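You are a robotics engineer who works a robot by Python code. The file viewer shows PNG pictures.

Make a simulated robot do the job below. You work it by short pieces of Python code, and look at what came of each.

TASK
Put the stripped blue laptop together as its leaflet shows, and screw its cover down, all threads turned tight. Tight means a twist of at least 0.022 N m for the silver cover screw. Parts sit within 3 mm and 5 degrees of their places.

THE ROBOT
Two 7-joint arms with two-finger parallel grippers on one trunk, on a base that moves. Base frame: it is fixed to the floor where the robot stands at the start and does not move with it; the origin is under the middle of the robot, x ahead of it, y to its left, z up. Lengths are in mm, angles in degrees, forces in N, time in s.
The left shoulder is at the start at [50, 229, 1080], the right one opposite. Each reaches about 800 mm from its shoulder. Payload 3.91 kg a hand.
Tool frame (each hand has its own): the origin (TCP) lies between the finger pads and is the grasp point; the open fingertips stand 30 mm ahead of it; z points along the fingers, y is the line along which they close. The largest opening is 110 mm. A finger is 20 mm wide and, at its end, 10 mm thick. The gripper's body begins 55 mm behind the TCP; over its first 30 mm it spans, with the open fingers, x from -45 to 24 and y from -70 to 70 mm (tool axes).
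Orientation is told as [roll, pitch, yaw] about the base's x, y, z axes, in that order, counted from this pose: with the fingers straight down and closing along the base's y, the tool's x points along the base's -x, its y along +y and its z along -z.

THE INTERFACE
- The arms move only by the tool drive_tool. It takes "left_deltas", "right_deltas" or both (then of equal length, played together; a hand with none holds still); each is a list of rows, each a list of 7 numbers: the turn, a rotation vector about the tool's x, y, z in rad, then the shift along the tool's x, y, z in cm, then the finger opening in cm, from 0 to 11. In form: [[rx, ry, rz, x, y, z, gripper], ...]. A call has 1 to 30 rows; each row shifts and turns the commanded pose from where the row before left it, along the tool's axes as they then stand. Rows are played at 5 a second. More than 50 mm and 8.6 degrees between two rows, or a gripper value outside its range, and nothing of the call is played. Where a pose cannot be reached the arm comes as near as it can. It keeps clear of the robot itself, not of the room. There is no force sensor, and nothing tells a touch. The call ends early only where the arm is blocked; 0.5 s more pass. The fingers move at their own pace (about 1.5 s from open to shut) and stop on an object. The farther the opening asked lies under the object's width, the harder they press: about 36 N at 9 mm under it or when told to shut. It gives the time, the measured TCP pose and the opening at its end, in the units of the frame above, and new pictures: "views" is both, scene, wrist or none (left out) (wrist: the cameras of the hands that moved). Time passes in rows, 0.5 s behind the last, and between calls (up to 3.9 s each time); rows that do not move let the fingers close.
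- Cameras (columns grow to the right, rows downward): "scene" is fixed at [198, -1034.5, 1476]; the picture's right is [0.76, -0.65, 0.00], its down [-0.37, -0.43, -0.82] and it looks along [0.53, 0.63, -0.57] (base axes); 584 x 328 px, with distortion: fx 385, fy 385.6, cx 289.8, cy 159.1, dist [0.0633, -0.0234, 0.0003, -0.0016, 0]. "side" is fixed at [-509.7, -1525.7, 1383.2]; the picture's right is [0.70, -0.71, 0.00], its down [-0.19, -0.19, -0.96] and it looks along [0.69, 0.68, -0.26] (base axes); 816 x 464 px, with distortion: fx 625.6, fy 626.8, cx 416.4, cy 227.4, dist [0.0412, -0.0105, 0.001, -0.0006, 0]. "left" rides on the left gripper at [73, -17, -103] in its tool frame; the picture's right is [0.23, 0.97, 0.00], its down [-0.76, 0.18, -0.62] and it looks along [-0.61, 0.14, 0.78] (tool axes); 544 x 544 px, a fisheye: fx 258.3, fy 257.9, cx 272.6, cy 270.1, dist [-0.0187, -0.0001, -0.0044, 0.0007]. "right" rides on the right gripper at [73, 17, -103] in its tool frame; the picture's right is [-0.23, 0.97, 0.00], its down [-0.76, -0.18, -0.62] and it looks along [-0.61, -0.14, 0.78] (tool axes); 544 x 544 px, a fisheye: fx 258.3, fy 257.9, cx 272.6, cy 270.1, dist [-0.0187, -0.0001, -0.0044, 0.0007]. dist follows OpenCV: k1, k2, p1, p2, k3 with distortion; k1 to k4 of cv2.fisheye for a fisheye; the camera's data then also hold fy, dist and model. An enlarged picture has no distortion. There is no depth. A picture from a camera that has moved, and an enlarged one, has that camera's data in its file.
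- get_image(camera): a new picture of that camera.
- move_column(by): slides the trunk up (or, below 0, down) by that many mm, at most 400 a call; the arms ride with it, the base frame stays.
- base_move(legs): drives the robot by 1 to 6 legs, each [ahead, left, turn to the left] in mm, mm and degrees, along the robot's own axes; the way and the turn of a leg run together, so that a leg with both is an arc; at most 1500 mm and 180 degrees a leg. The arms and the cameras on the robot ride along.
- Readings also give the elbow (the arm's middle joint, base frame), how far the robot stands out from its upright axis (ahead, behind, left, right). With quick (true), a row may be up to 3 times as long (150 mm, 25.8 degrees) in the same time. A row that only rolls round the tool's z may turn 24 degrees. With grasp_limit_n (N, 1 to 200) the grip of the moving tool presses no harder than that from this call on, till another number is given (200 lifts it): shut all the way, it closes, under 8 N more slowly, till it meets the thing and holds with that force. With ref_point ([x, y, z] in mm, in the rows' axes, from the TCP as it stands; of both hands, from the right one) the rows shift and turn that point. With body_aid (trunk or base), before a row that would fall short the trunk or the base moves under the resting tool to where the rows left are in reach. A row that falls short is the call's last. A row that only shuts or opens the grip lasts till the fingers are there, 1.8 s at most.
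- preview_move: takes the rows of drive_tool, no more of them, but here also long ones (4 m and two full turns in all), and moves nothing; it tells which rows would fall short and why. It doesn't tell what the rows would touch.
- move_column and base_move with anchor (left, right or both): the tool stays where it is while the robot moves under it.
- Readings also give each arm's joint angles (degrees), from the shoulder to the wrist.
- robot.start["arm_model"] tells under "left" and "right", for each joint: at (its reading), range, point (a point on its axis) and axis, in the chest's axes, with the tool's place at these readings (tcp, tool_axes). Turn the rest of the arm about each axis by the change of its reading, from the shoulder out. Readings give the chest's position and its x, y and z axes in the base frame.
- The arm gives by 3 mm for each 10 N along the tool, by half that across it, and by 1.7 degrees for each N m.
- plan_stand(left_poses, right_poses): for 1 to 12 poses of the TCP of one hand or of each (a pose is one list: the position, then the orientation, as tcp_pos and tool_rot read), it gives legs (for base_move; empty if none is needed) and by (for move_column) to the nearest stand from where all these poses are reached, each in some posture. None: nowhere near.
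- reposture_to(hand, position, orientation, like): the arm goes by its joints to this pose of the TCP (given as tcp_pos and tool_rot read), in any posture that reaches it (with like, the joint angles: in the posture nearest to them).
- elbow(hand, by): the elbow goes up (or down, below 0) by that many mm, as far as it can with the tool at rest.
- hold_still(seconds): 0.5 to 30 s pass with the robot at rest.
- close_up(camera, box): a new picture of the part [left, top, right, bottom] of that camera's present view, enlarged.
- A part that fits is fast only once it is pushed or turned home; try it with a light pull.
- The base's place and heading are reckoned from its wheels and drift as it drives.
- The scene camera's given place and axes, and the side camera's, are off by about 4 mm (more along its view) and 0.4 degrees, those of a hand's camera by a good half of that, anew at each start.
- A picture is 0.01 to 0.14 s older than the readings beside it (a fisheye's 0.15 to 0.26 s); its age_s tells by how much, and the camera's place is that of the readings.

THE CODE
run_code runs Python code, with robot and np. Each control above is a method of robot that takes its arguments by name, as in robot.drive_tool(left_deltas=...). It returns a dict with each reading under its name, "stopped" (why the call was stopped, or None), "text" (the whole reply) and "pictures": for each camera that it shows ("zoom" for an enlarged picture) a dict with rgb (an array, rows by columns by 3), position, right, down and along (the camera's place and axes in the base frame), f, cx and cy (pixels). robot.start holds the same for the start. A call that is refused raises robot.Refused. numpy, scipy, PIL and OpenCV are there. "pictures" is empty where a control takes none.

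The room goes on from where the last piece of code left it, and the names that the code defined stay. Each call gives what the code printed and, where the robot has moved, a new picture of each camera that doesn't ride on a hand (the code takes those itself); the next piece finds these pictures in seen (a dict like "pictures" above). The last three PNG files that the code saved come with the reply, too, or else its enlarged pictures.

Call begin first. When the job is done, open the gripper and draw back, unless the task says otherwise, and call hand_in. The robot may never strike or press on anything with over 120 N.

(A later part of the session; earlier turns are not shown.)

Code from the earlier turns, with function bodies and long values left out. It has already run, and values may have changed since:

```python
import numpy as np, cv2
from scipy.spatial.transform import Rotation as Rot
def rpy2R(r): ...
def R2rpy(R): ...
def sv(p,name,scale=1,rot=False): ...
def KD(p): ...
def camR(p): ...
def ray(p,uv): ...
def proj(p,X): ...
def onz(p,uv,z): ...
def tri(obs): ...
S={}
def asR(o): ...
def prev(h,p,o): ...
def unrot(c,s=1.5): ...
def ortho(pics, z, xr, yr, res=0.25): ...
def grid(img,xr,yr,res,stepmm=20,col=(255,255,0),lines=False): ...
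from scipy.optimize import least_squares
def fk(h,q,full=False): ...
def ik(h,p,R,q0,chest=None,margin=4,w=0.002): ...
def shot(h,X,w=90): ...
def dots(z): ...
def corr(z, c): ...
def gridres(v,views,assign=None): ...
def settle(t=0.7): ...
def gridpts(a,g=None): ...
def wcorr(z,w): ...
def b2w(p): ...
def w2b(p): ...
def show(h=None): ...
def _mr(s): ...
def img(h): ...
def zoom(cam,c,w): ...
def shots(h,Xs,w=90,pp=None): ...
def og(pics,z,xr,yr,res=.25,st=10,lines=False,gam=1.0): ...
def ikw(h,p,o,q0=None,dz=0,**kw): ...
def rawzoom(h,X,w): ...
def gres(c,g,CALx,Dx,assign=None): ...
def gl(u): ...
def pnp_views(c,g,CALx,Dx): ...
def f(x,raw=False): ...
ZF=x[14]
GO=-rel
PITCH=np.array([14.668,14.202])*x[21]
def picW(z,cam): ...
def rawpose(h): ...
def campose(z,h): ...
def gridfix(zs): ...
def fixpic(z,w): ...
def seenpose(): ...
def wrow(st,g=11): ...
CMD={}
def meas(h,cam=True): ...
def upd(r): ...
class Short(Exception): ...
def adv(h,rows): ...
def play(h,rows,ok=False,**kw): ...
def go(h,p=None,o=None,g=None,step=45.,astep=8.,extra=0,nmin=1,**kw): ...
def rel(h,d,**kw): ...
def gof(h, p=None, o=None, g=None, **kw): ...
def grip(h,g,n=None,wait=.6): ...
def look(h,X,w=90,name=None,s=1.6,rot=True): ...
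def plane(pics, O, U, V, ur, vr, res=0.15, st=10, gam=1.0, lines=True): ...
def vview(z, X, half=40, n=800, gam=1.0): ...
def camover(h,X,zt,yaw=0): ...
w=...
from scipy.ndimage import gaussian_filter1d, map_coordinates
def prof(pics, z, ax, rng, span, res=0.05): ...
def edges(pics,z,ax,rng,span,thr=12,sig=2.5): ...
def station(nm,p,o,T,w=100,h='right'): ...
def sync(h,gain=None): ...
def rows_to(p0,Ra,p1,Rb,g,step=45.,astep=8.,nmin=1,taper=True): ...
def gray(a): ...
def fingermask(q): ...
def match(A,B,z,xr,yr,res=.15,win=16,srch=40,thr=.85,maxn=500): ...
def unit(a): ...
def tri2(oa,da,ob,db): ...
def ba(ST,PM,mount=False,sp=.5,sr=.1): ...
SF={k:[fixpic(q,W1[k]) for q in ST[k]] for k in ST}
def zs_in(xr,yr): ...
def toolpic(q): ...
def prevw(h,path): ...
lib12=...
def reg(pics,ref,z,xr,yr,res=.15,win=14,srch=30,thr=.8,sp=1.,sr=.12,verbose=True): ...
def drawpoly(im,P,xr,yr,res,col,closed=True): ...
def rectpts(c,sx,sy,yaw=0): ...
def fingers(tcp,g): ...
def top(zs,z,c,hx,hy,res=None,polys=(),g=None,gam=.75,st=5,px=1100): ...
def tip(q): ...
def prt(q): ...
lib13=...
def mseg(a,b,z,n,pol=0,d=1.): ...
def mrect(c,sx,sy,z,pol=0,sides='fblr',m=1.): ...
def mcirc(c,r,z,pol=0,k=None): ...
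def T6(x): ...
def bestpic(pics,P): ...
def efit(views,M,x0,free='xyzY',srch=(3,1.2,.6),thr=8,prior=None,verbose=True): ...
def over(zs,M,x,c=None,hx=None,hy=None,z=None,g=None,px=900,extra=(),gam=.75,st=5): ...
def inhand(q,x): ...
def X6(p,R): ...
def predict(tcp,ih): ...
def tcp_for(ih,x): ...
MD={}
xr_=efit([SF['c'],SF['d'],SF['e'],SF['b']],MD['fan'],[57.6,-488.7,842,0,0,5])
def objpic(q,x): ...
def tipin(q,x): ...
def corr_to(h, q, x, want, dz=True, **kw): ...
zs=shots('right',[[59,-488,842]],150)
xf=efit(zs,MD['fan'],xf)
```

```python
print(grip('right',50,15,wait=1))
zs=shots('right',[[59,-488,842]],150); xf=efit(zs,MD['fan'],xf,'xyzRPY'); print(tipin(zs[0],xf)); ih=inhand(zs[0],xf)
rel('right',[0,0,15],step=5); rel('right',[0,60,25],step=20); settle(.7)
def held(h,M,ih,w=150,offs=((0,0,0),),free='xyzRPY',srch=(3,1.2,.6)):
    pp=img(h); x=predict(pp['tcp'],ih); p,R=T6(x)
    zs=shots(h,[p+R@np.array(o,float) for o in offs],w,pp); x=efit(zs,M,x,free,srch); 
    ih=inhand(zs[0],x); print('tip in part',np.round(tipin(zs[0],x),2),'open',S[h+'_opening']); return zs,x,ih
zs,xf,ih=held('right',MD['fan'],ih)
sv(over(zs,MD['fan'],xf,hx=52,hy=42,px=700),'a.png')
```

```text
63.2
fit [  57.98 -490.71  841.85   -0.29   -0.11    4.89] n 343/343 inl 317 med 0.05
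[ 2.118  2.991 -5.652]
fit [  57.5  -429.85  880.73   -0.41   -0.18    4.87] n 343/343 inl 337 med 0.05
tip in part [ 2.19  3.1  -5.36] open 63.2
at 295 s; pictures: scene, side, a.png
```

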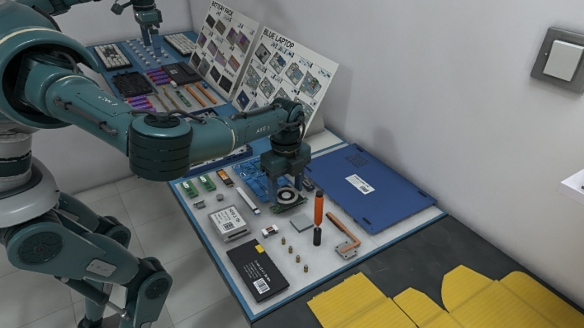

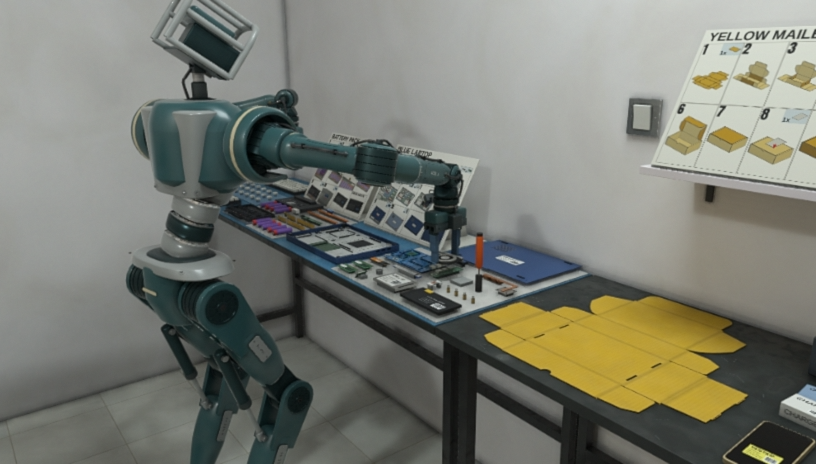

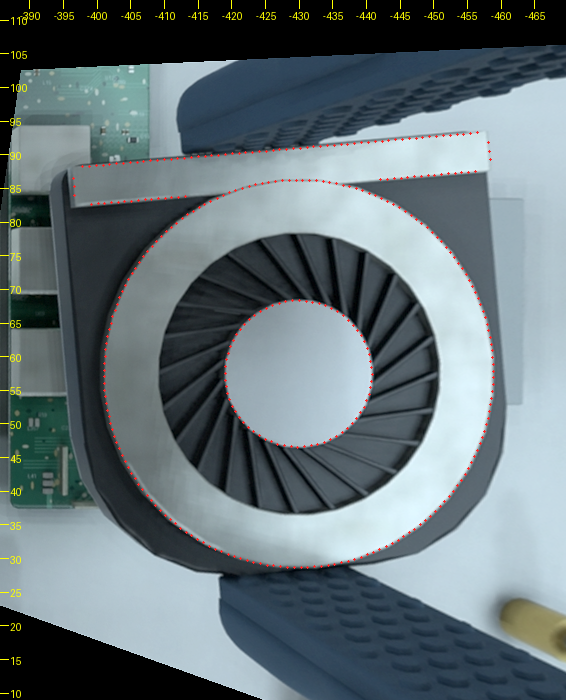

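```python
TG={'fan':np.array([51.8,85.05,ZF+8.5,0,0,0])}
def up(x,dz): y=np.array(x,float).copy(); y[2]+=dz; return y
ih0=(ih[0],ih[1])
p,R=tcp_for(ih,up(TG['fan'],45)); R=rpy2R([0,0,R2rpy(R)[2]])
go('right',p,R,step=30)
gof('right',p-[0,0,35],R,step=10); show('right')
def fanview():
    pp=img('right'); zs=shots('right',[[52,85,845],[50,140,830],[0,100,830]],140,pp)
    w=gridfix(zs[1:]); zs=[fixpic(q,w) for q in zs]; print('gridfix',w[:3],np.degrees(w[3:]))
    x=efit(zs,MD['fan'],predict(zs[0]['tcp'],ih),'xyzRPY'); print('err',np.round(x-TG['fan'],2)); return zs,x
zs,xf=fanview()
sv(top(zs,ZF,(45,95),65,70,px=900),'a.png')
```

```text
right [ 54.1  86.8 871.1] [  0.1   0.2 -90.1] open 63.2 J [ 67   9 -78  74  66 -91 165] elb z 1066 t 301.7
gridfix [-0.115  0.466  0.038] [ 0.174 -0.     0.011]
fit [ 52.92  86.26 847.51   0.04  -0.39  -0.15] n 343/343 inl 341 med 0.05
err [ 1.12  1.21  9.76  0.04 -0.39 -0.15]
at 302 s; pictures: scene, side, a.png
```

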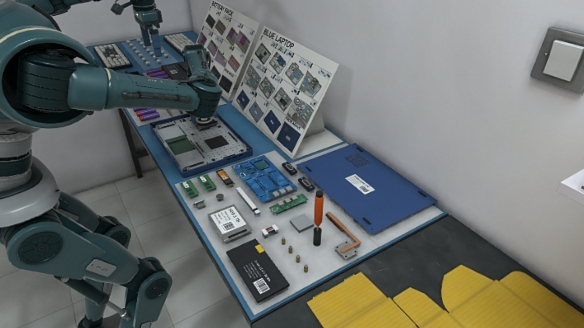

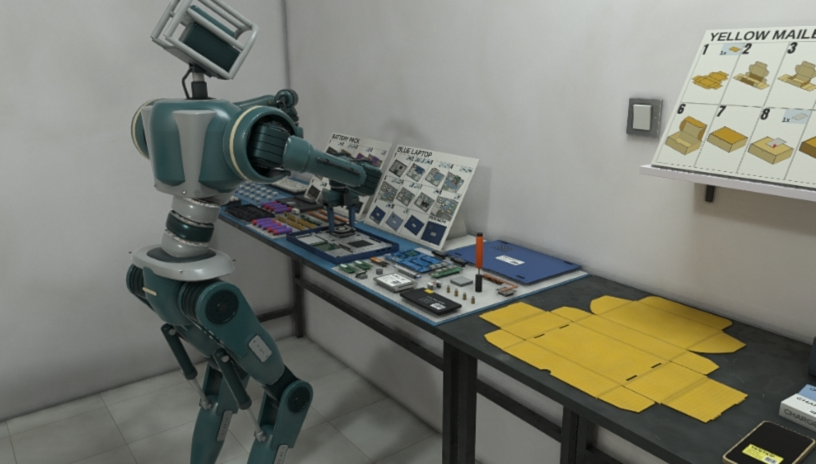

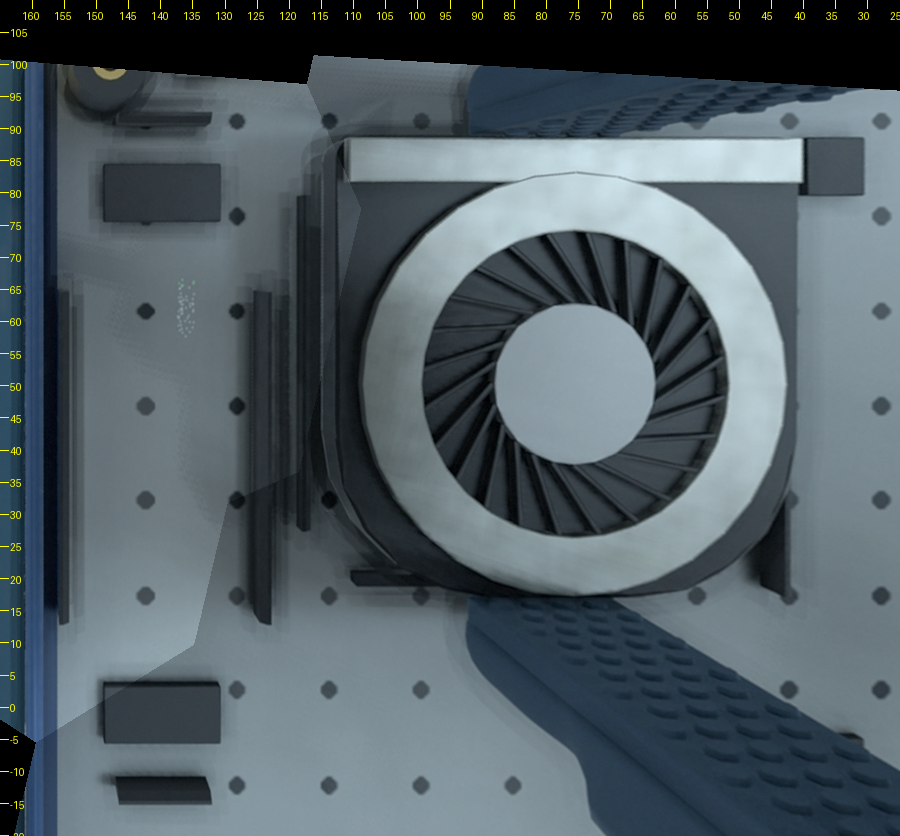

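```python
def servo(h,view,T,hts,tol=.5,maxit=3,zs=None,x=None):
    for ht in hts:
        for it in range(maxit):
            if x is not None:
                d=up(T,ht)[:3]-x[:3]
                if it>0 and np.abs(d[:2]).max()<tol and abs(d[2])<.9: break
                dy=T[5]-x[5]; R=CMD[h][1]
                if abs(dy)>.3:
                    dR=Rot.from_euler('z',dy,degrees=True).as_matrix(); o=zs[0]['tcp'][0]-x[:3]; d=d+dR@o-o; R=dR@R
                go(h,CMD[h][0]+d,R,step=3); settle(.6)
            zs,x=view()
    return zs,x
zs,xf=servo('right',fanview,TG['fan'],[4.5],zs=zs,x=xf)
zs,xf=servo('right',fanview,TG['fan'],[1.5],maxit=1,zs=zs,x=xf)
sv(top(zs,ZF,(50,90),55,55,px=800),'a.png')
```

```text
gridfix [0.855 0.175 0.699] [ 0.087 -0.063 -0.055]
fit [ 51.11  85.25 842.92   0.09  -0.37  -0.12] n 343/343 inl 337 med 0.05
err [-0.69  0.2   5.17  0.09 -0.37 -0.12]
gridfix [0.758 0.621 2.336] [ 0.049 -0.022  0.039]
fit [ 51.87  84.6  842.48   0.11  -0.32  -0.17] n 343/343 inl 336 med 0.05
err [ 0.07 -0.45  4.73  0.11 -0.32 -0.17]
gridfix [ 0.366  0.504 -0.291] [ 0.097 -0.036 -0.011]
fit [ 52.25  85.44 838.61   0.07  -0.27  -0.05] n 343/343 inl 337 med 0.05
err [ 0.45  0.39  0.86  0.07 -0.27 -0.05]
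at 305 s; pictures: scene, side, a.png
```

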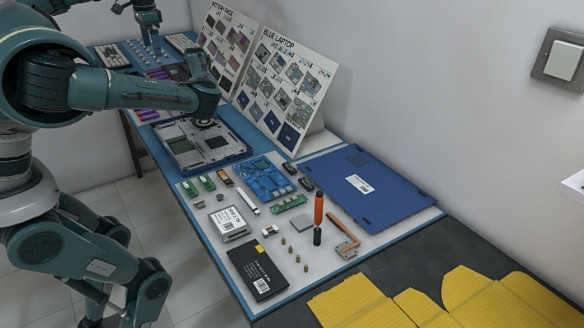

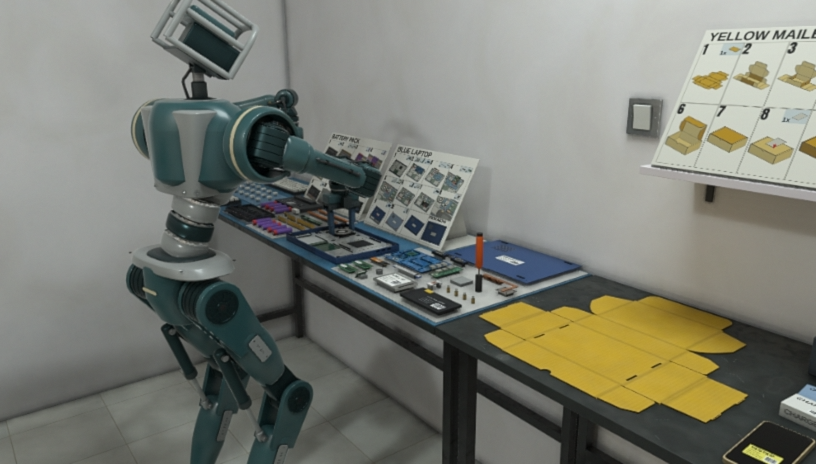

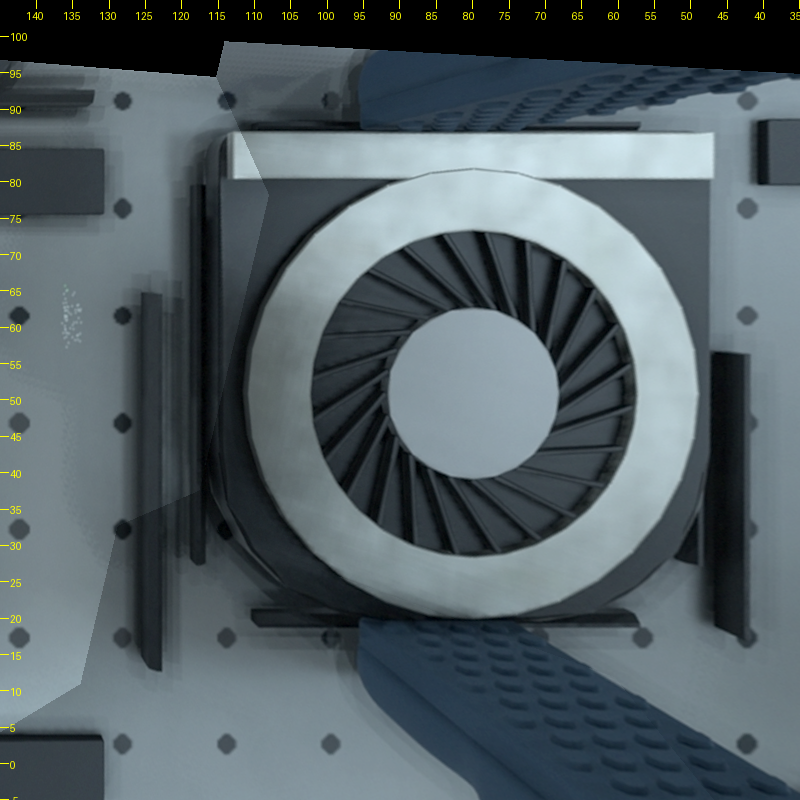

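```python
rel('right',[-.2,-.2,-2],step=1); settle(.6)
zs,xf=fanview(); prt(zs[0]); print(CMD['right'][0])
grip('right',70); rel('right',[0,0,15],step=5); settle(.6)
def fanview2():
    pp=img('right'); zs=shots('right',[[52,85,838],[50,140,830],[0,100,830]],130,pp)
    w=gridfix(zs[1:]); zs=[fixpic(q,w) for q in zs]
    x=efit(zs,MD['fan'],TG['fan'],'xyzRPY'); print('err',np.round(x-TG['fan'],2)); return zs,x
zs,xf=fanview2()
sv(top(zs,ZF+3,(50,90),55,55,px=800),'a.png')
```

```text
gridfix [ 0.341  0.342 -0.253] [ 0.151 -0.043 -0.044]
fit [ 51.89  85.28 838.39  -0.04  -0.21  -0.13] n 343/343 inl 338 med 0.05
err [ 0.09  0.23  0.64 -0.04 -0.21 -0.13]
tcp [ 54.06  88.18 862.97] [  0.09   0.28 -90.12] tip [ 54.11  88.32 832.97]
[ 53.679  86.688 860.965]
fit [ 51.96  85.35 838.56   0.2   -0.13  -0.11] n 343/343 inl 332 med 0.05
err [ 0.16  0.3   0.81  0.2  -0.13 -0.11]
at 310 s; pictures: scene, side, a.png
```

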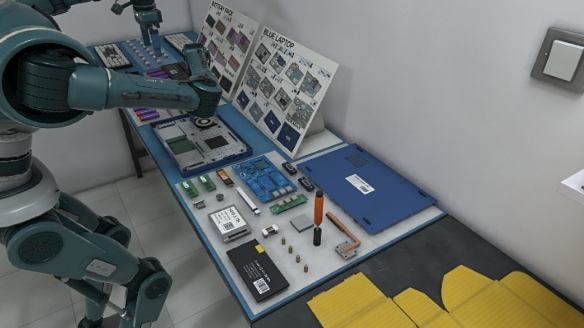

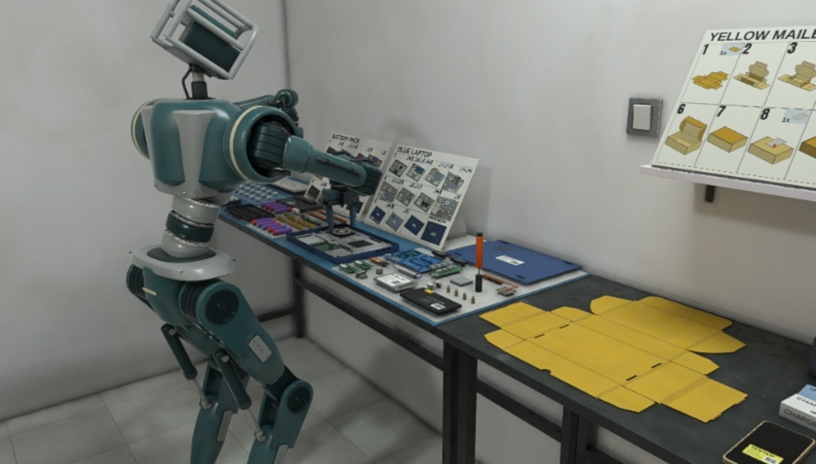

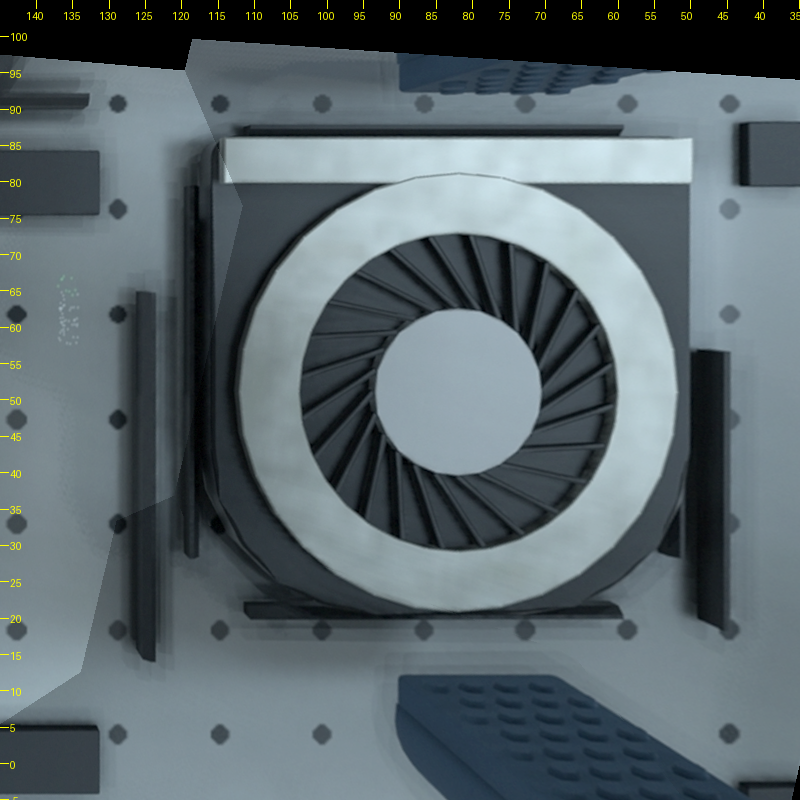

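```python
grip('right',0,10,wait=1)
def gridtcp(Xs,w=130):
    zs=shots('right',Xs,w); w=gridfix(zs); zs=[fixpic(q,w) for q in zs]; return zs
zs=gridtcp([[50,140,830],[0,100,830]]); prt(zs[0])
d=np.array([52,85,840.5])-tip(zs[0]); rel('right',d,step=4); settle(.5)
for i in range(4):
    zs=gridtcp([[50,140,830],[0,100,830]]); print(CMD['right'][0][2]-30,tip(zs[0]),rawpose('right')[0][2]-30)
    if i<3: rel('right',[0,0,-2.3],step=1); settle(.5)
rel('right',[0,0,22],step=6); grip('right',70); zs,xf=fanview2()
sv(top(zs,ZF+3,(50,90),55,55,px=500),'a.png')
```

```text
tcp [ 54.47  88.04 876.79] [  0.09   0.26 -90.1 ] tip [ 54.52  88.18 846.79]
839.6784545753226 [ 51.359  84.187 839.75 ] 840.0
837.3784545753226 [ 51.382  84.476 837.583] 836.7
835.0784545753227 [ 51.313  84.47  837.48 ] 836.6
832.7784545753227 [ 51.336  84.475 837.56 ] 836.6
fit [ 51.97  85.37 838.72   0.27  -0.19  -0.17] n 343/343 inl 332 med 0.05
err [ 0.17  0.32  0.97  0.27 -0.19 -0.17]
at 324 s; pictures: scene, side, a.png
```

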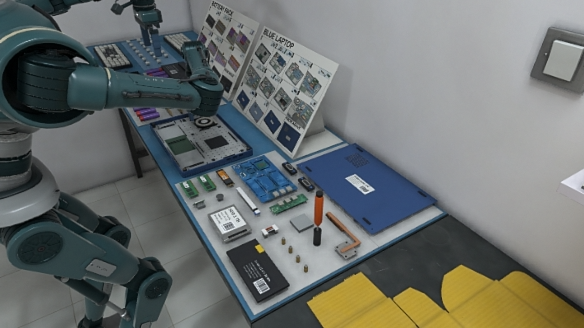

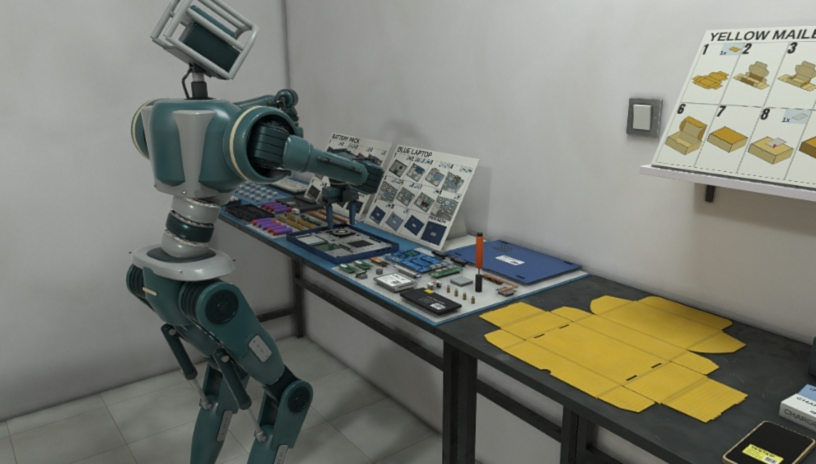

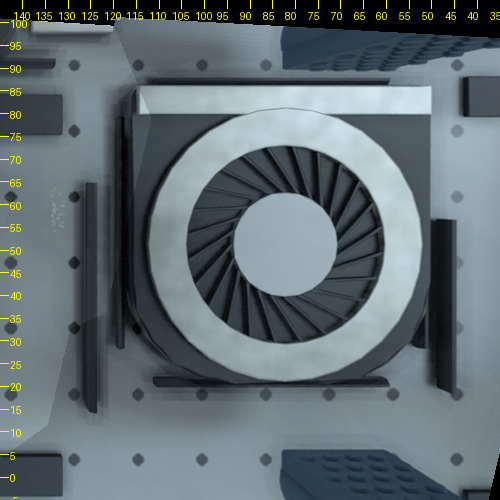

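```python
corr_to('right',zs[0],xf,[2.15,0,-4.5],step=5)
print(grip('right',55,2,wait=1.5))
zs,xf=fanview2(); print(tipin(zs[0],xf))
rel('right',[0,0,2],step=1); settle(.6)
zs,xf=fanview2(); print(tipin(zs[0],xf))
rel('right',[0,0,-2],step=1); settle(.6)
grip('right',70); rel('right',[0,0,15],step=5); settle(.6); zs,xf=fanview2()
sv(top(zs,ZF+3,(50,90),55,55,px=400),'a.png')
```

```text
shift [  2.97   0.53 -20.72]
63.8
fit [ 51.93  85.34 838.55  -0.02  -0.28  -0.12] n 343/343 inl 343 med 0.05
err [ 0.13  0.29  0.8  -0.02 -0.28 -0.12]
[ 2.193  0.47  -4.619]
fit [ 51.87  85.24 838.38  -0.01  -0.17  -0.19] n 343/343 inl 336 med 0.05
err [ 0.07  0.19  0.63 -0.01 -0.17 -0.19]
[ 2.239  0.522 -4.515]
fit [ 51.95  85.33 838.47   0.22  -0.08  -0.15] n 343/343 inl 333 med 0.05
err [ 0.15  0.28  0.72  0.22 -0.08 -0.15]
at 334 s; pictures: scene, side, a.png
```

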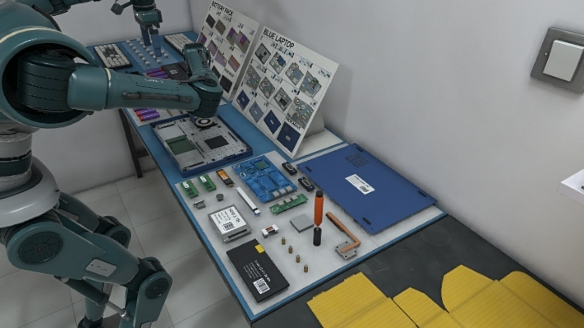

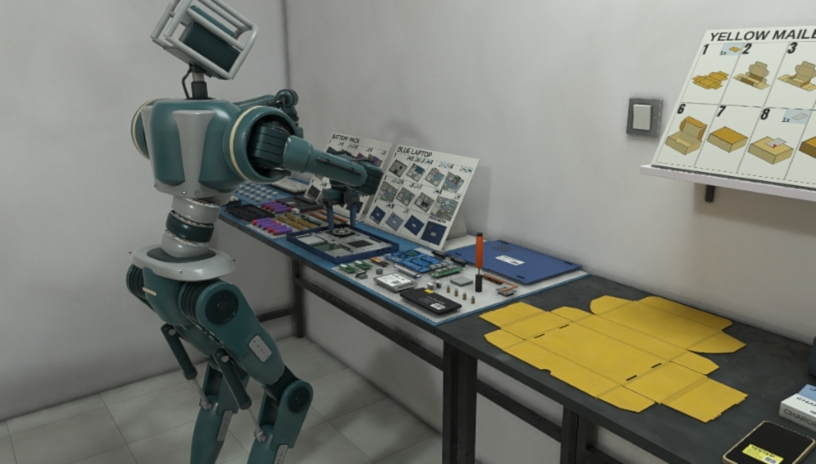

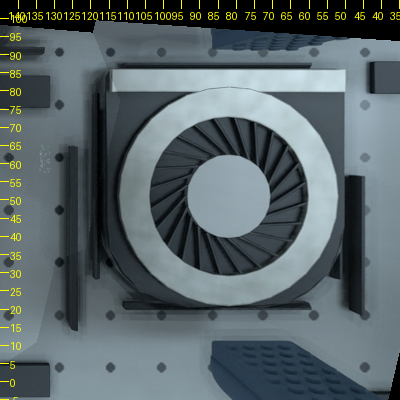

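```python
print('io board',edges(SF['b'],835.3,0,(20,130),(-426,-423),25)[::1][:2],edges(SF['b'],835.3,0,(120,130),(-426,-403),15),edges(SF['b'],835.3,1,(-431,-395),(106,122),15))
for k in 'bc':
    print('ports x',edges(SF[k],841.2,0,(45,106),(-411,-402),40)); print('ports y',edges(SF[k],841.2,1,(-417,-396),(71,80),40))
print('sock',edges(SF['b'],835.3,0,(24,44),(-418,-413),25),edges(SF['b'],835.3,1,(-424,-407),(30,36),25),SF['b'][0]['position'])
print('mb',edges(SF['a'],835.3,0,(15,24),(-270,-200),15),edges(SF['a'],835.3,0,(123,131),(-270,-200),15),edges(SF['a'],835.3,1,(-196,-188),(30,120),15),edges(SF['b'],835.3,1,(-380,-370),(22,50),15),edges(SF['b'],835.3,0,(15,24),(-370,-350),15),edges(SF['b'],835.3,0,(123,131),(-370,-350),15))
print('mb ports',edges(SF['b'],841.2,0,(52,115),(-373,-364),40),edges(SF['b'],841.2,1,(-380,-358),(79,87),40))
print('cpu',edges(SF['a'],836.2,0,(80,110),(-227,-223),15),edges(SF['a'],836.2,1,(-250,-218),(85,88),15))
go('right',[50,60,930]); go('right',[75,-300,930],[0,0,0]); go('right',[75,-380,930],[0,0,90],66)
gof('right',[75.3,-410,890],step=15); show('right')
zs=shots('right',[[100,-413,838],[50,-413,838]],120)
sv(top(zs,841.2,(75,-413),55,25,g=66,px=900),'a.png')
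```

```text
io board [(23.0, -29), (25.6, 33)] [(124.65, -29), (125.1, 104), (125.85, 20), (126.8, 20), (128.0, 17)] [(-430.3, -23), (-428.55, -21), (-427.15, -131), (-422.35, 15), (-415.35, 18), (-414.5, -18), (-412.9, -15), (-411.8, -15), (-410.7, -21), (-408.55, -32), (-406.8, -16), (-399.0, -148), (-398.2, 23), (-397.4, 33), (-396.1, 56)]
ports x [(49.15, 231), (60.55, 42), (61.55, -318), (62.45, 55), (68.4, -102), (68.95, 291), (81.45, -306), (88.8, 296), (101.4, -272)]
ports y [(-414.15, -40), (-412.95, 275), (-399.55, -282), (-398.35, -150)]
ports x [(48.9, 175), (61.9, -187), (68.8, 176), (81.55, -88), (88.35, 78), (101.5, -73)]
ports y [(-413.05, 82)]
sock [(25.35, -63), (25.7, 232), (26.15, -91), (26.85, -147), (27.2, 150), (40.2, 52), (40.7, -215), (41.1, 84)] [(-421.65, 85), (-421.1, -104), (-420.4, -161), (-419.9, 148), (-419.1, 46), (-417.75, 28), (-417.2, -28), (-415.5, 26), (-414.65, -26), (-410.1, 62), (-409.5, -289), (-408.95, 94)] [  55.912 -371.127 1055.434]
mb [(17.25, -32), (18.5, -21), (19.5, -55), (22.7, 53), (23.55, -52)] [(127.05, 41), (127.75, 18), (128.75, 21), (129.95, 21)] [(-192.2, -121), (-190.45, 48)] [(-377.5, -18), (-375.4, -40)] [(16.8, -28), (18.3, -15), (19.5, -47)] [(126.75, -49), (129.5, 17)]
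mb ports [(56.85, 206), (62.75, 58), (69.55, -216), (76.85, 190), (87.85, -47), (89.5, -185), (96.65, 175), (109.45, -175)] [(-375.15, 212), (-367.5, -85), (-361.5, -217), (-359.6, 51)]
cpu [(83.0, -49), (83.35, 71), (107.0, -48)] [(-245.8, 40), (-222.2, -75), (-221.75, 52)]
right [  73.7 -409.2  889.8] [ 0.1  0.  90.2] open 65.6 J [ 59  81 -73  93  85 -76 -65] elb z 1152 t 346.2
at 346 s; pictures: scene, side, a.png
```

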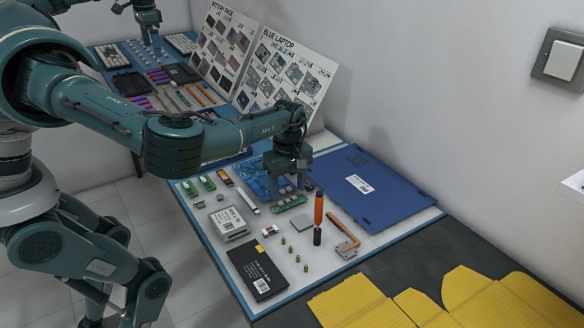

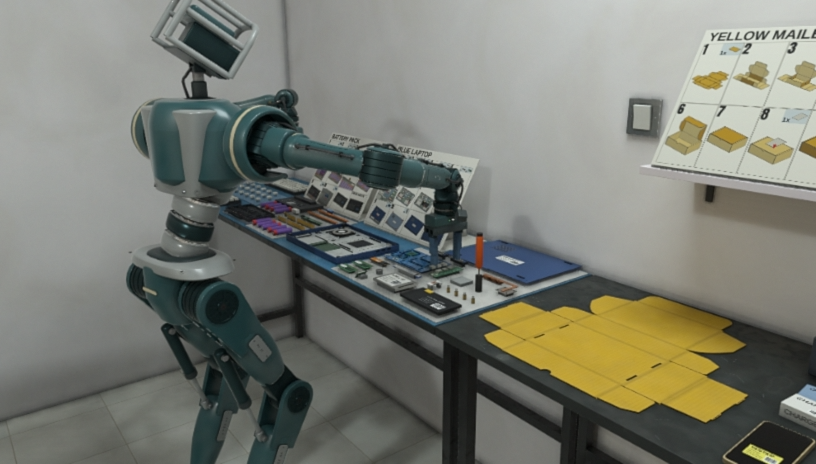

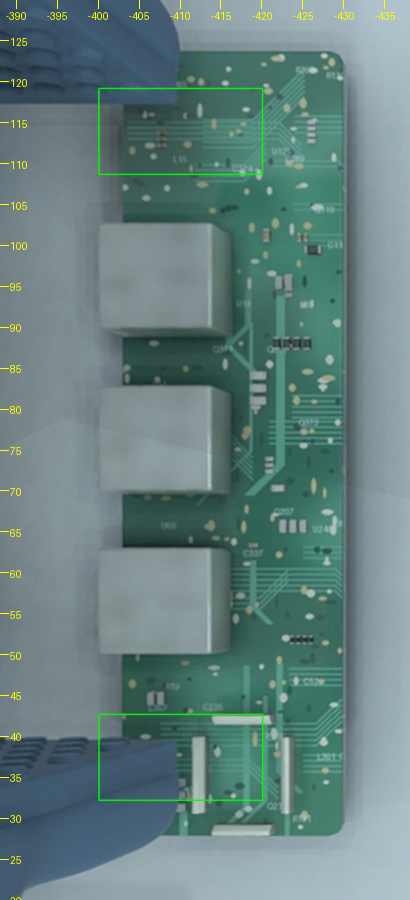

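```python
CO=np.array([-.1,.8,0]); GO=CO+(GO-CO)/1.0035; PITCH=PITCH/1.0035; ZF=829.9
PK={k:np.array(v)+CO[:2] for k,v in {'fan':(54,84),'io':(40,139),'mb':(38,-48),'hdd':(-64,74.6),'bat':(-64,-52.4),'spL':(-58,142),'spR':(-58,-142)}.items()}
lib14=r'''
def objpic(q,x,k=1.):
    p,R=T6(x); t=dict(q); t['position']=R.T@(q['position']-p)*k
    for kk in('right','down','along'): t[kk]=R.T@q[kk]
    if 'tcp' in q: t['tcp']=(R.T@(q['tcp'][0]-p),R.T@q['tcp'][1])
    return t
def tfit(zs,refs,x0,xr,yr,res=.12,win=12,srch=28,thr=.8,tilt=2.,verbose=True,iters=2):
    x=np.array(x0,float)
    for it in range(iters):
        o_=[objpic(q,x) for q in zs]; A=[];B=[]
        for ref in refs:
            a,b=match(ref,o_,0,xr,yr,res,win,srch if it==0 else 8,thr,300); A.append(a);B.append(b)
        A=np.vstack(A);B=np.vstack(B)
        if len(A)<5: print('tfit: few',len(A)); return None
        p,R=T6(x); o=zs[0]['position']; d=unit(B@R.T+p-o); xp=x.copy()
        def f(y):
            p,R=T6(y); oo=R.T@(o-p); dd=d@R; return (oo+dd*(-oo[2]/dd[:,2])[:,None]-A)[:,:2].ravel()
        y=x.copy(); y[:3]+=R@np.median(B-A,0)
        for fs in(.5,.1): y=least_squares(lambda y:np.r_[f(y),(y[3:5]-np.array(x0)[3:5])*.1/tilt,(y[2]-x0[2])*.1/5],y,loss='cauchy',f_scale=fs).x
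        x=y; e=np.linalg.norm(f(x).reshape(-1,2),axis=1)
    if verbose: print('tfit',np.round(x,2),'n',len(A),'inl',(e<.2).sum(),'med %.2f'%np.median(e))
    return x
'''
open('lib14.py','w').write(lib14); exec(lib14)
X0={'io':np.array([75.35,-413.08,835.3,0,0,0]),'mb':np.array([73.2,-283.8,835.3,0,0,0])}
REF={'io':[[objpic(q,X0['io'],1.005) for q in SF['b']]],'mb':[[objpic(q,X0['mb'],1.005) for q in SF[k]] for k in 'ab']}
def iofit(zs,x0,**kw): return tfit(zs,REF['io'],x0,(-50,50),(-14,14),**kw)
xi=iofit(zs,X0['io']); print(tipin(zs[0],xi))
corr_to('right',zs[0],xi,[0,3,9],step=5,g=60)
zs=shots('right',[[100,-413,838],[50,-413,838]],120); xi=iofit(zs,xi); print(tipin(zs[0],xi))
corr_to('right',zs[0],xi,[0,3,2.8],step=3)
zs=shots('right',[[100,-413,838],[50,-413,838]],120); xi=iofit(zs,xi); print(tipin(zs[0],xi))
sv(top(zs,xi[2]+3,(75,-413),55,25,g=60,px=900),'a.png')
look('side',[75,-413,840],100,'c',1.2)
```

```text
tfit [  76.68 -413.32  834.49   -0.02    0.08   -0.08] n 131 inl 111 med 0.03
[-0.977  3.283 26.509]
shift [  0.95  -0.29 -17.51]
tfit [  76.36 -412.73  833.59   -0.03    0.08    0.05] n 98 inl 81 med 0.03
[0.137 3.27  9.11 ]
shift [-0.15 -0.27 -6.31]
tfit [  76.43 -412.11  834.57   -0.13    0.03   -0.  ] n 81 inl 63 med 0.03
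[-0.47   2.358  2.352]
at 350 s; pictures: scene, side, a.png, c.png
```

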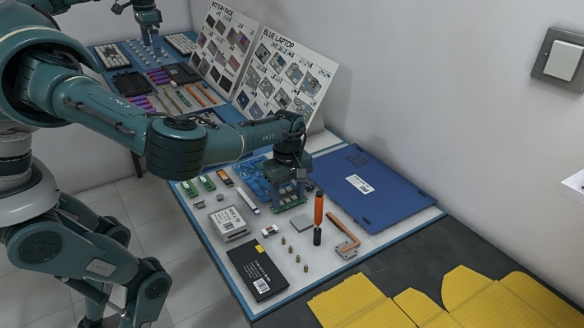

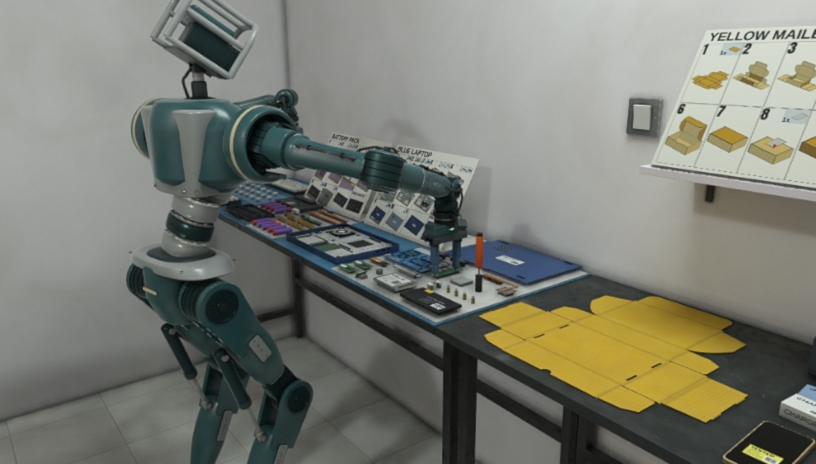

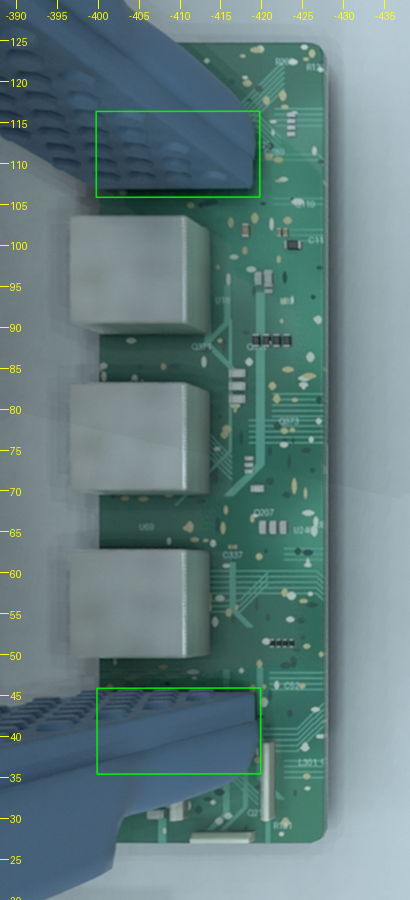

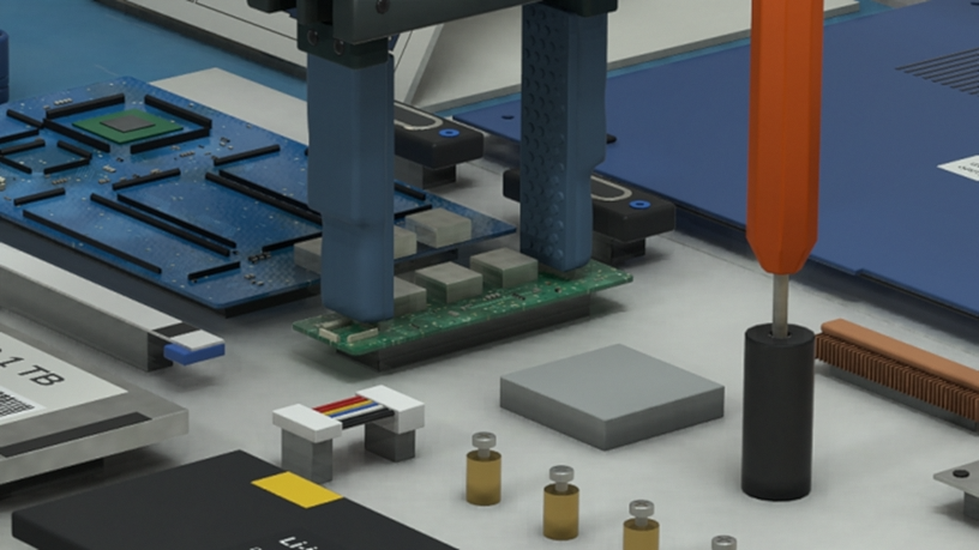

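```python
print(grip('right',40,20,wait=1))
rel('right',[0,0,15],step=5); rel('right',[0,20,30],step=15); settle(.7)
ih=inhand(zs[0],xi)
def heldt(h,fit,ih,offs,w=120):
    pp=img(h); x=predict(pp['tcp'],ih); p,R=T6(x)
    zs=shots(h,[p+R@np.array(o,float) for o in offs],w,pp); x=fit(zs,x)
    if x is None: return zs,None,ih
    ih=inhand(zs[0],x); print('tip in part',np.round(tipin(zs[0],x),2),'open',S[h+'_opening']); return zs,x,ih
zs,xi,ih=heldt('right',iofit,ih,[(25,0,0),(-25,0,0)])
sv(top(zs,xi[2],xi,55,25,px=600),'a.png')
TG['io']=np.r_[PK['io'],ZF+3.3,0,0,0]
assert abs(tipin(zs[0],xi)[2]-2.5)<2
p,R=tcp_for(ih,up(TG['io'],45)); print(R2rpy(R))
go('right',p,R,step=30)
gof('right',p-[0,0,30],R,step=10); show('right')
def ioview():
    global ih
    pp=img('right'); zs=shots('right',[[65,139,835],[15,139,835],[0,90,830],[40,25,830]],120,pp)
    w=gridfix(zs[2:]); zs=[fixpic(q,w) for q in zs]; print('gridfix',w[:3],np.degrees(w[3:]))
    x=iofit(zs[:2],predict(zs[0]['tcp'],ih)); ih=inhand(zs[0],x); print('err',np.round(x-TG['io'],2)); return zs,x
zs,xi=ioview()
sv(top(zs,ZF,(40,120),70,50,px=900),'b.png')
```

```text
52.2
tfit [  75.61 -393.79  879.62    0.17    0.08    0.04] n 89 inl 70 med 0.04
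tip in part [-0.27  2.35  2.36] open 52.2
[-0.332  0.405 90.059]
right [ 39.1 143.  879.3] [-0.6  0.5 90.2] open 52.2 J [ 72   0 -83  65  70 -89 -12] elb z 1081 t 362.3
gridfix [-0.024 -0.025 -0.19 ] [-0.002 -0.047  0.067]
tfit [ 40.09 140.29 847.28  -0.2   -0.25   0.06] n 87 inl 67 med 0.03
err [ 0.19  0.49 14.08 -0.2  -0.25  0.06]
at 362 s; pictures: scene, side, a.png, b.png
```

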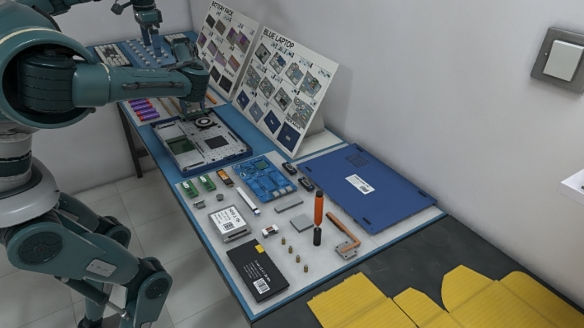

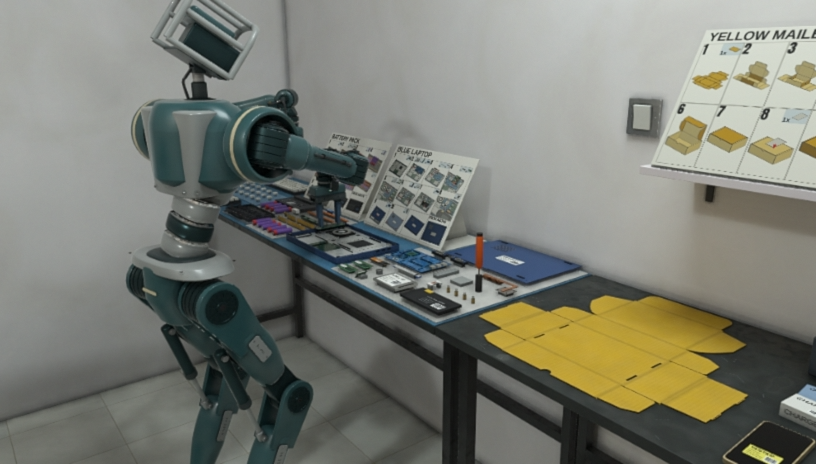

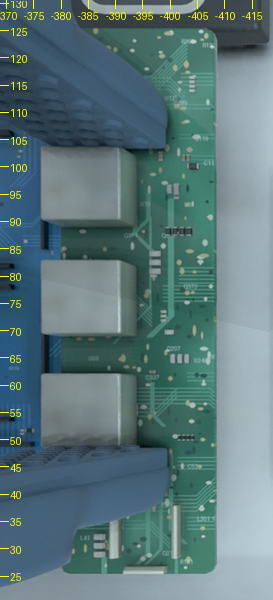

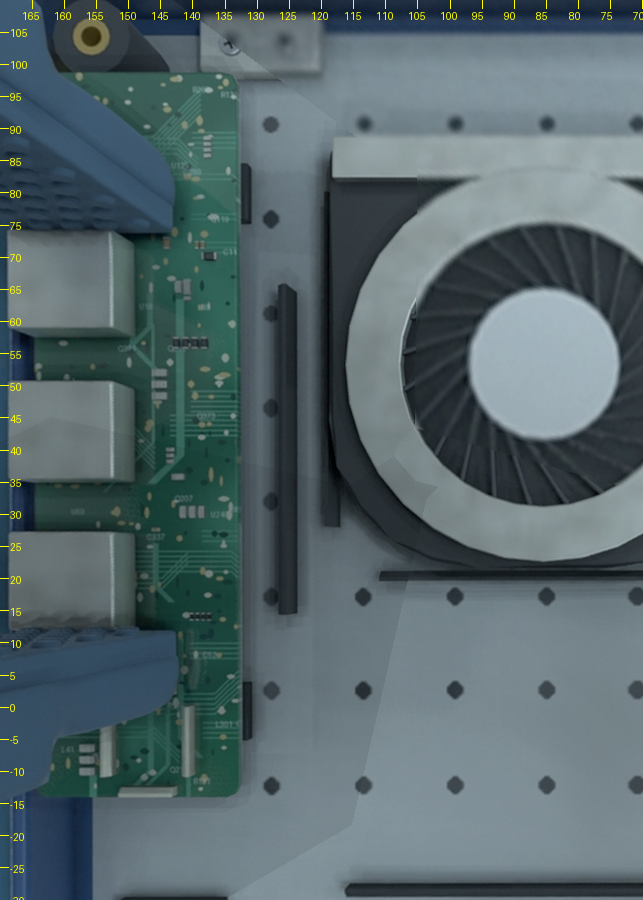

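```python
zs,xi=servo('right',ioview,TG['io'],[12,5],zs=zs,x=xi)
zs,xi=servo('right',ioview,TG['io'],[1],maxit=1,zs=zs,x=xi)
rel('right',[0,0,-2],step=1); settle(.6); zs,xi=ioview(); prt(zs[0]); print(CMD['right'][0],tipin(zs[0],xi))
sv(top(zs,xi[2],(40,130),65,35,px=900),'b.png')
```

```text
gridfix [-0.342 -1.063 -1.044] [-0.116 -0.117 -0.03 ]
tfit [ 40.61 138.7  845.15  -0.22  -0.25   0.01] n 91 inl 69 med 0.04
err [ 0.71 -1.1  11.95 -0.22 -0.25  0.01]
gridfix [ 0.02   0.103 -0.309] [ 0.004 -0.09   0.074]
tfit [ 39.84 140.5  845.16  -0.2   -0.28   0.06] n 91 inl 69 med 0.04
err [-0.06  0.7  11.96 -0.2  -0.28  0.06]
gridfix [ 1.088  0.782 -0.292] [ 0.051 -0.083  0.017]
tfit [ 39.92 139.61 845.22  -0.18  -0.36   0.02] n 90 inl 68 med 0.04
err [ 0.02 -0.19 12.02 -0.18 -0.36  0.02]
gridfix [-0.537  0.272 -0.215] [ 0.012 -0.014  0.037]
tfit [ 39.81 139.74 838.58  -0.19  -0.23   0.05] n 91 inl 69 med 0.03
err [-0.09 -0.06  5.38 -0.19 -0.23  0.05]
gridfix [-1.252 -0.959 -0.74 ] [-0.016 -0.021  0.03 ]
tfit [ 40.15 139.57 833.49  -0.31  -0.19   0.02] n 88 inl 66 med 0.04
err [ 0.25 -0.23  0.29 -0.31 -0.19  0.02]
gridfix [ 0.326 -0.512  0.321] [ 0.026 -0.051 -0.021]
tfit [ 39.76 139.96 833.19   0.1   -0.09   0.04] n 88 inl 66 med 0.04
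err [-0.14  0.16 -0.01  0.1  -0.09  0.04]
tcp [ 39.24 142.48 865.54] [-0.49  0.42 90.09] tip [ 39.5  142.26 835.54]
[ 38.651 142.794 864.717] [-0.256  2.312  2.353]
at 370 s; pictures: scene, side, b.png
```

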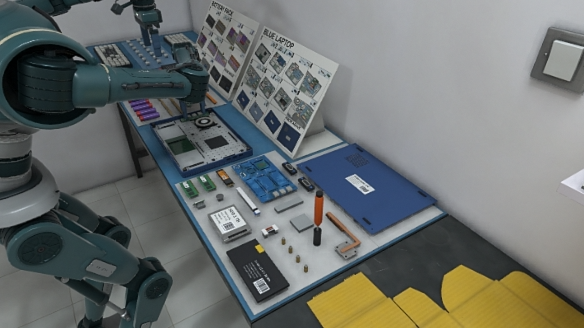

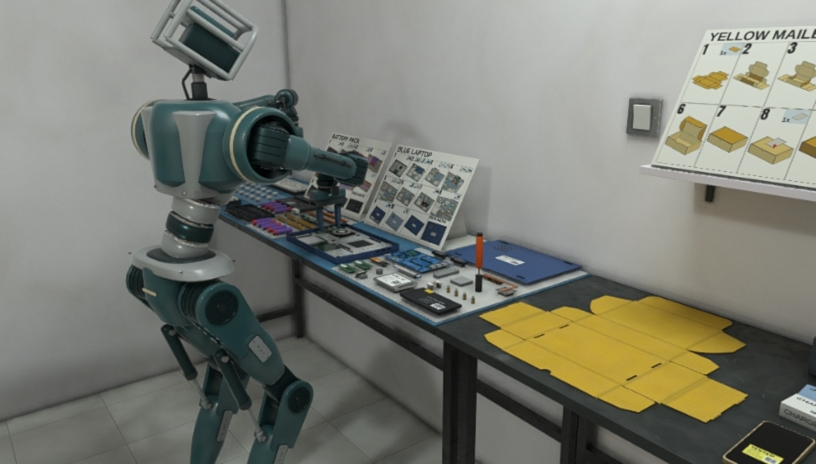

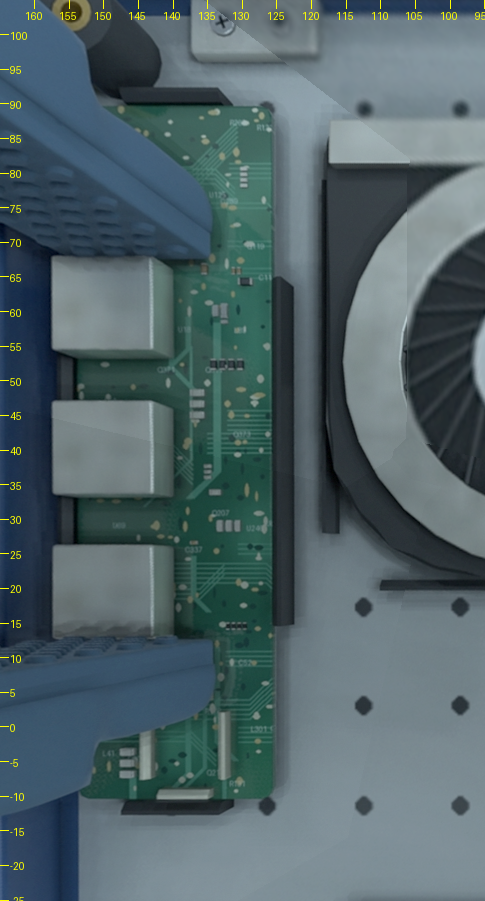

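```python
rel('right',[0,0,-4],step=1); settle(.6); zs,xi=ioview(); print(CMD['right'][0],zs[0]['tcp'][0])
z0=zs[0]['tcp'][0][2]
go('right',np.r_[CMD['right'][0][:2],z0+2],step=1.5); settle(.6); zs,xi=ioview(); print(CMD['right'][0],zs[0]['tcp'][0])
rel('right',[0,0,-4],step=1); settle(.5)
grip('right',60); rel('right',[0,0,22],step=5); settle(.6)
ih=inhand({'tcp':CMD['right']},TG['io']); zs,xi=ioview()
sv(top(zs,xi[2],(40,130),65,35,px=600),'b.png')
```

```text
gridfix [0.85  1.025 0.03 ] [ 0.049 -0.059  0.026]
tfit [ 39.78 139.86 833.19  -0.12   0.12   0.04] n 88 inl 66 med 0.04
err [-0.12  0.06 -0.01 -0.12  0.12  0.04]
[ 38.651 142.794 860.717] [ 39.193 142.499 865.294]
gridfix [0.787 1.008 0.099] [ 0.059 -0.058  0.003]
tfit [ 39.84 139.86 833.18  -0.15   0.11   0.01] n 87 inl 65 med 0.03
err [-0.06  0.06 -0.02 -0.15  0.11  0.01]
[ 38.651 142.794 867.294] [ 39.271 142.5   865.378]
gridfix [ 0.741 -0.778 -0.476] [-0.016 -0.115 -0.02 ]
tfit [ 39.82 139.93 833.05  -0.08  -0.01  -0.01] n 119 inl 100 med 0.02
err [-0.08  0.13 -0.15 -0.08 -0.01 -0.01]
at 378 s; pictures: scene, side, b.png
```

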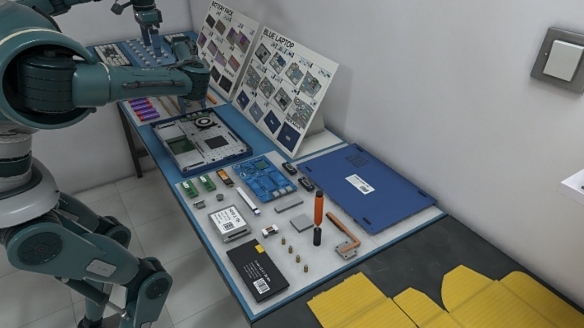

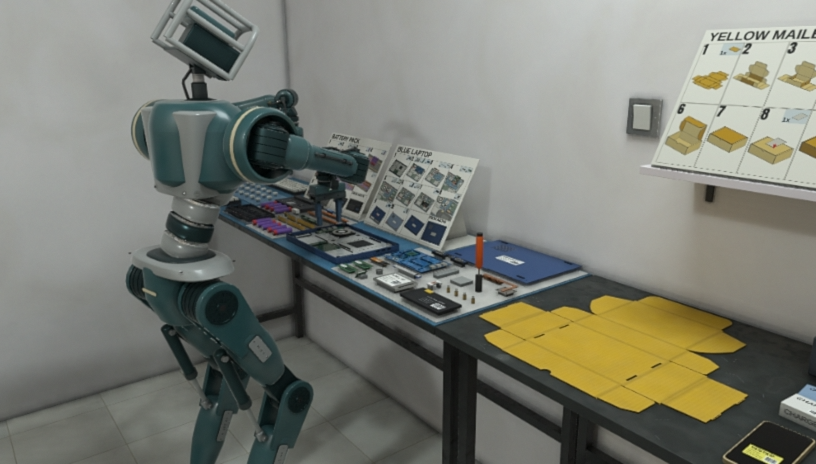

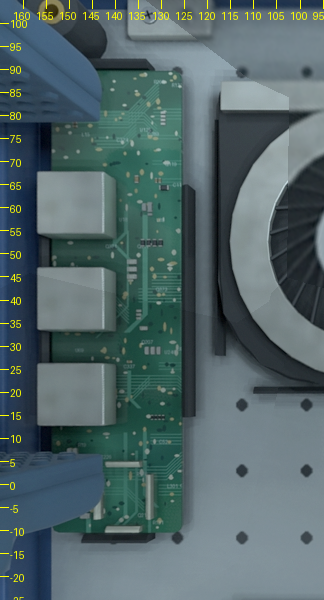

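```python
def mbfit(zs,x0,xr=(-54,54),yr=(-92,92),**kw): return tfit(zs,REF['mb'],x0,xr,yr,res=.14,**kw)
go('right',[50,100,920],[0,0,90],110); go('right',[73.5,-238,900]); gof('right',[73.5,-238,880],step=10); show('right')
def mbpick():
    zs=shots('right',[[100,-250,835],[45,-250,835],[75,-320,835]],130); x=mbfit(zs,X0['mb'],yr=(-70,70)); print('tip in',np.round(tipin(zs[0],x),2),np.round(R2rpy(T6(x)[1].T@zs[0]['tcp'][1]),2)); return zs,x
zs,xm=mbpick()
corr_to('right',zs[0],xm,[0,46,3],step=4)
for i in range(4):
    zs,xm=mbpick(); t=tipin(zs[0],xm)
    if abs(t[0])<.35: break
    corr_to('right',zs[0],xm,[0,46,3],dz=False)
sv(top(zs,xm[2],(73,-250),70,40,g=110,px=1100),'a.png')
```

```text
right [  73.9 -238.5  879.7] [ 0.1 -0.2 90.2] open 109.8 J [ 64  63 -78 102  77 -82 -38] elb z 1114 t 384.6
tfit [  73.41 -283.45  833.15    0.01    0.13    0.  ] n 477 inl 388 med 0.07
tip in [-0.02 45.43 15.25] [ 0.01  0.05 90.11]
shift [ -0.01   0.57 -12.25]
tfit [  73.22 -284.41  833.78    0.08    0.01    0.  ] n 463 inl 382 med 0.07
tip in [ 0.04 46.01  3.22] [ 0.07  0.09 90.09]
at 387 s; pictures: scene, side, a.png
```

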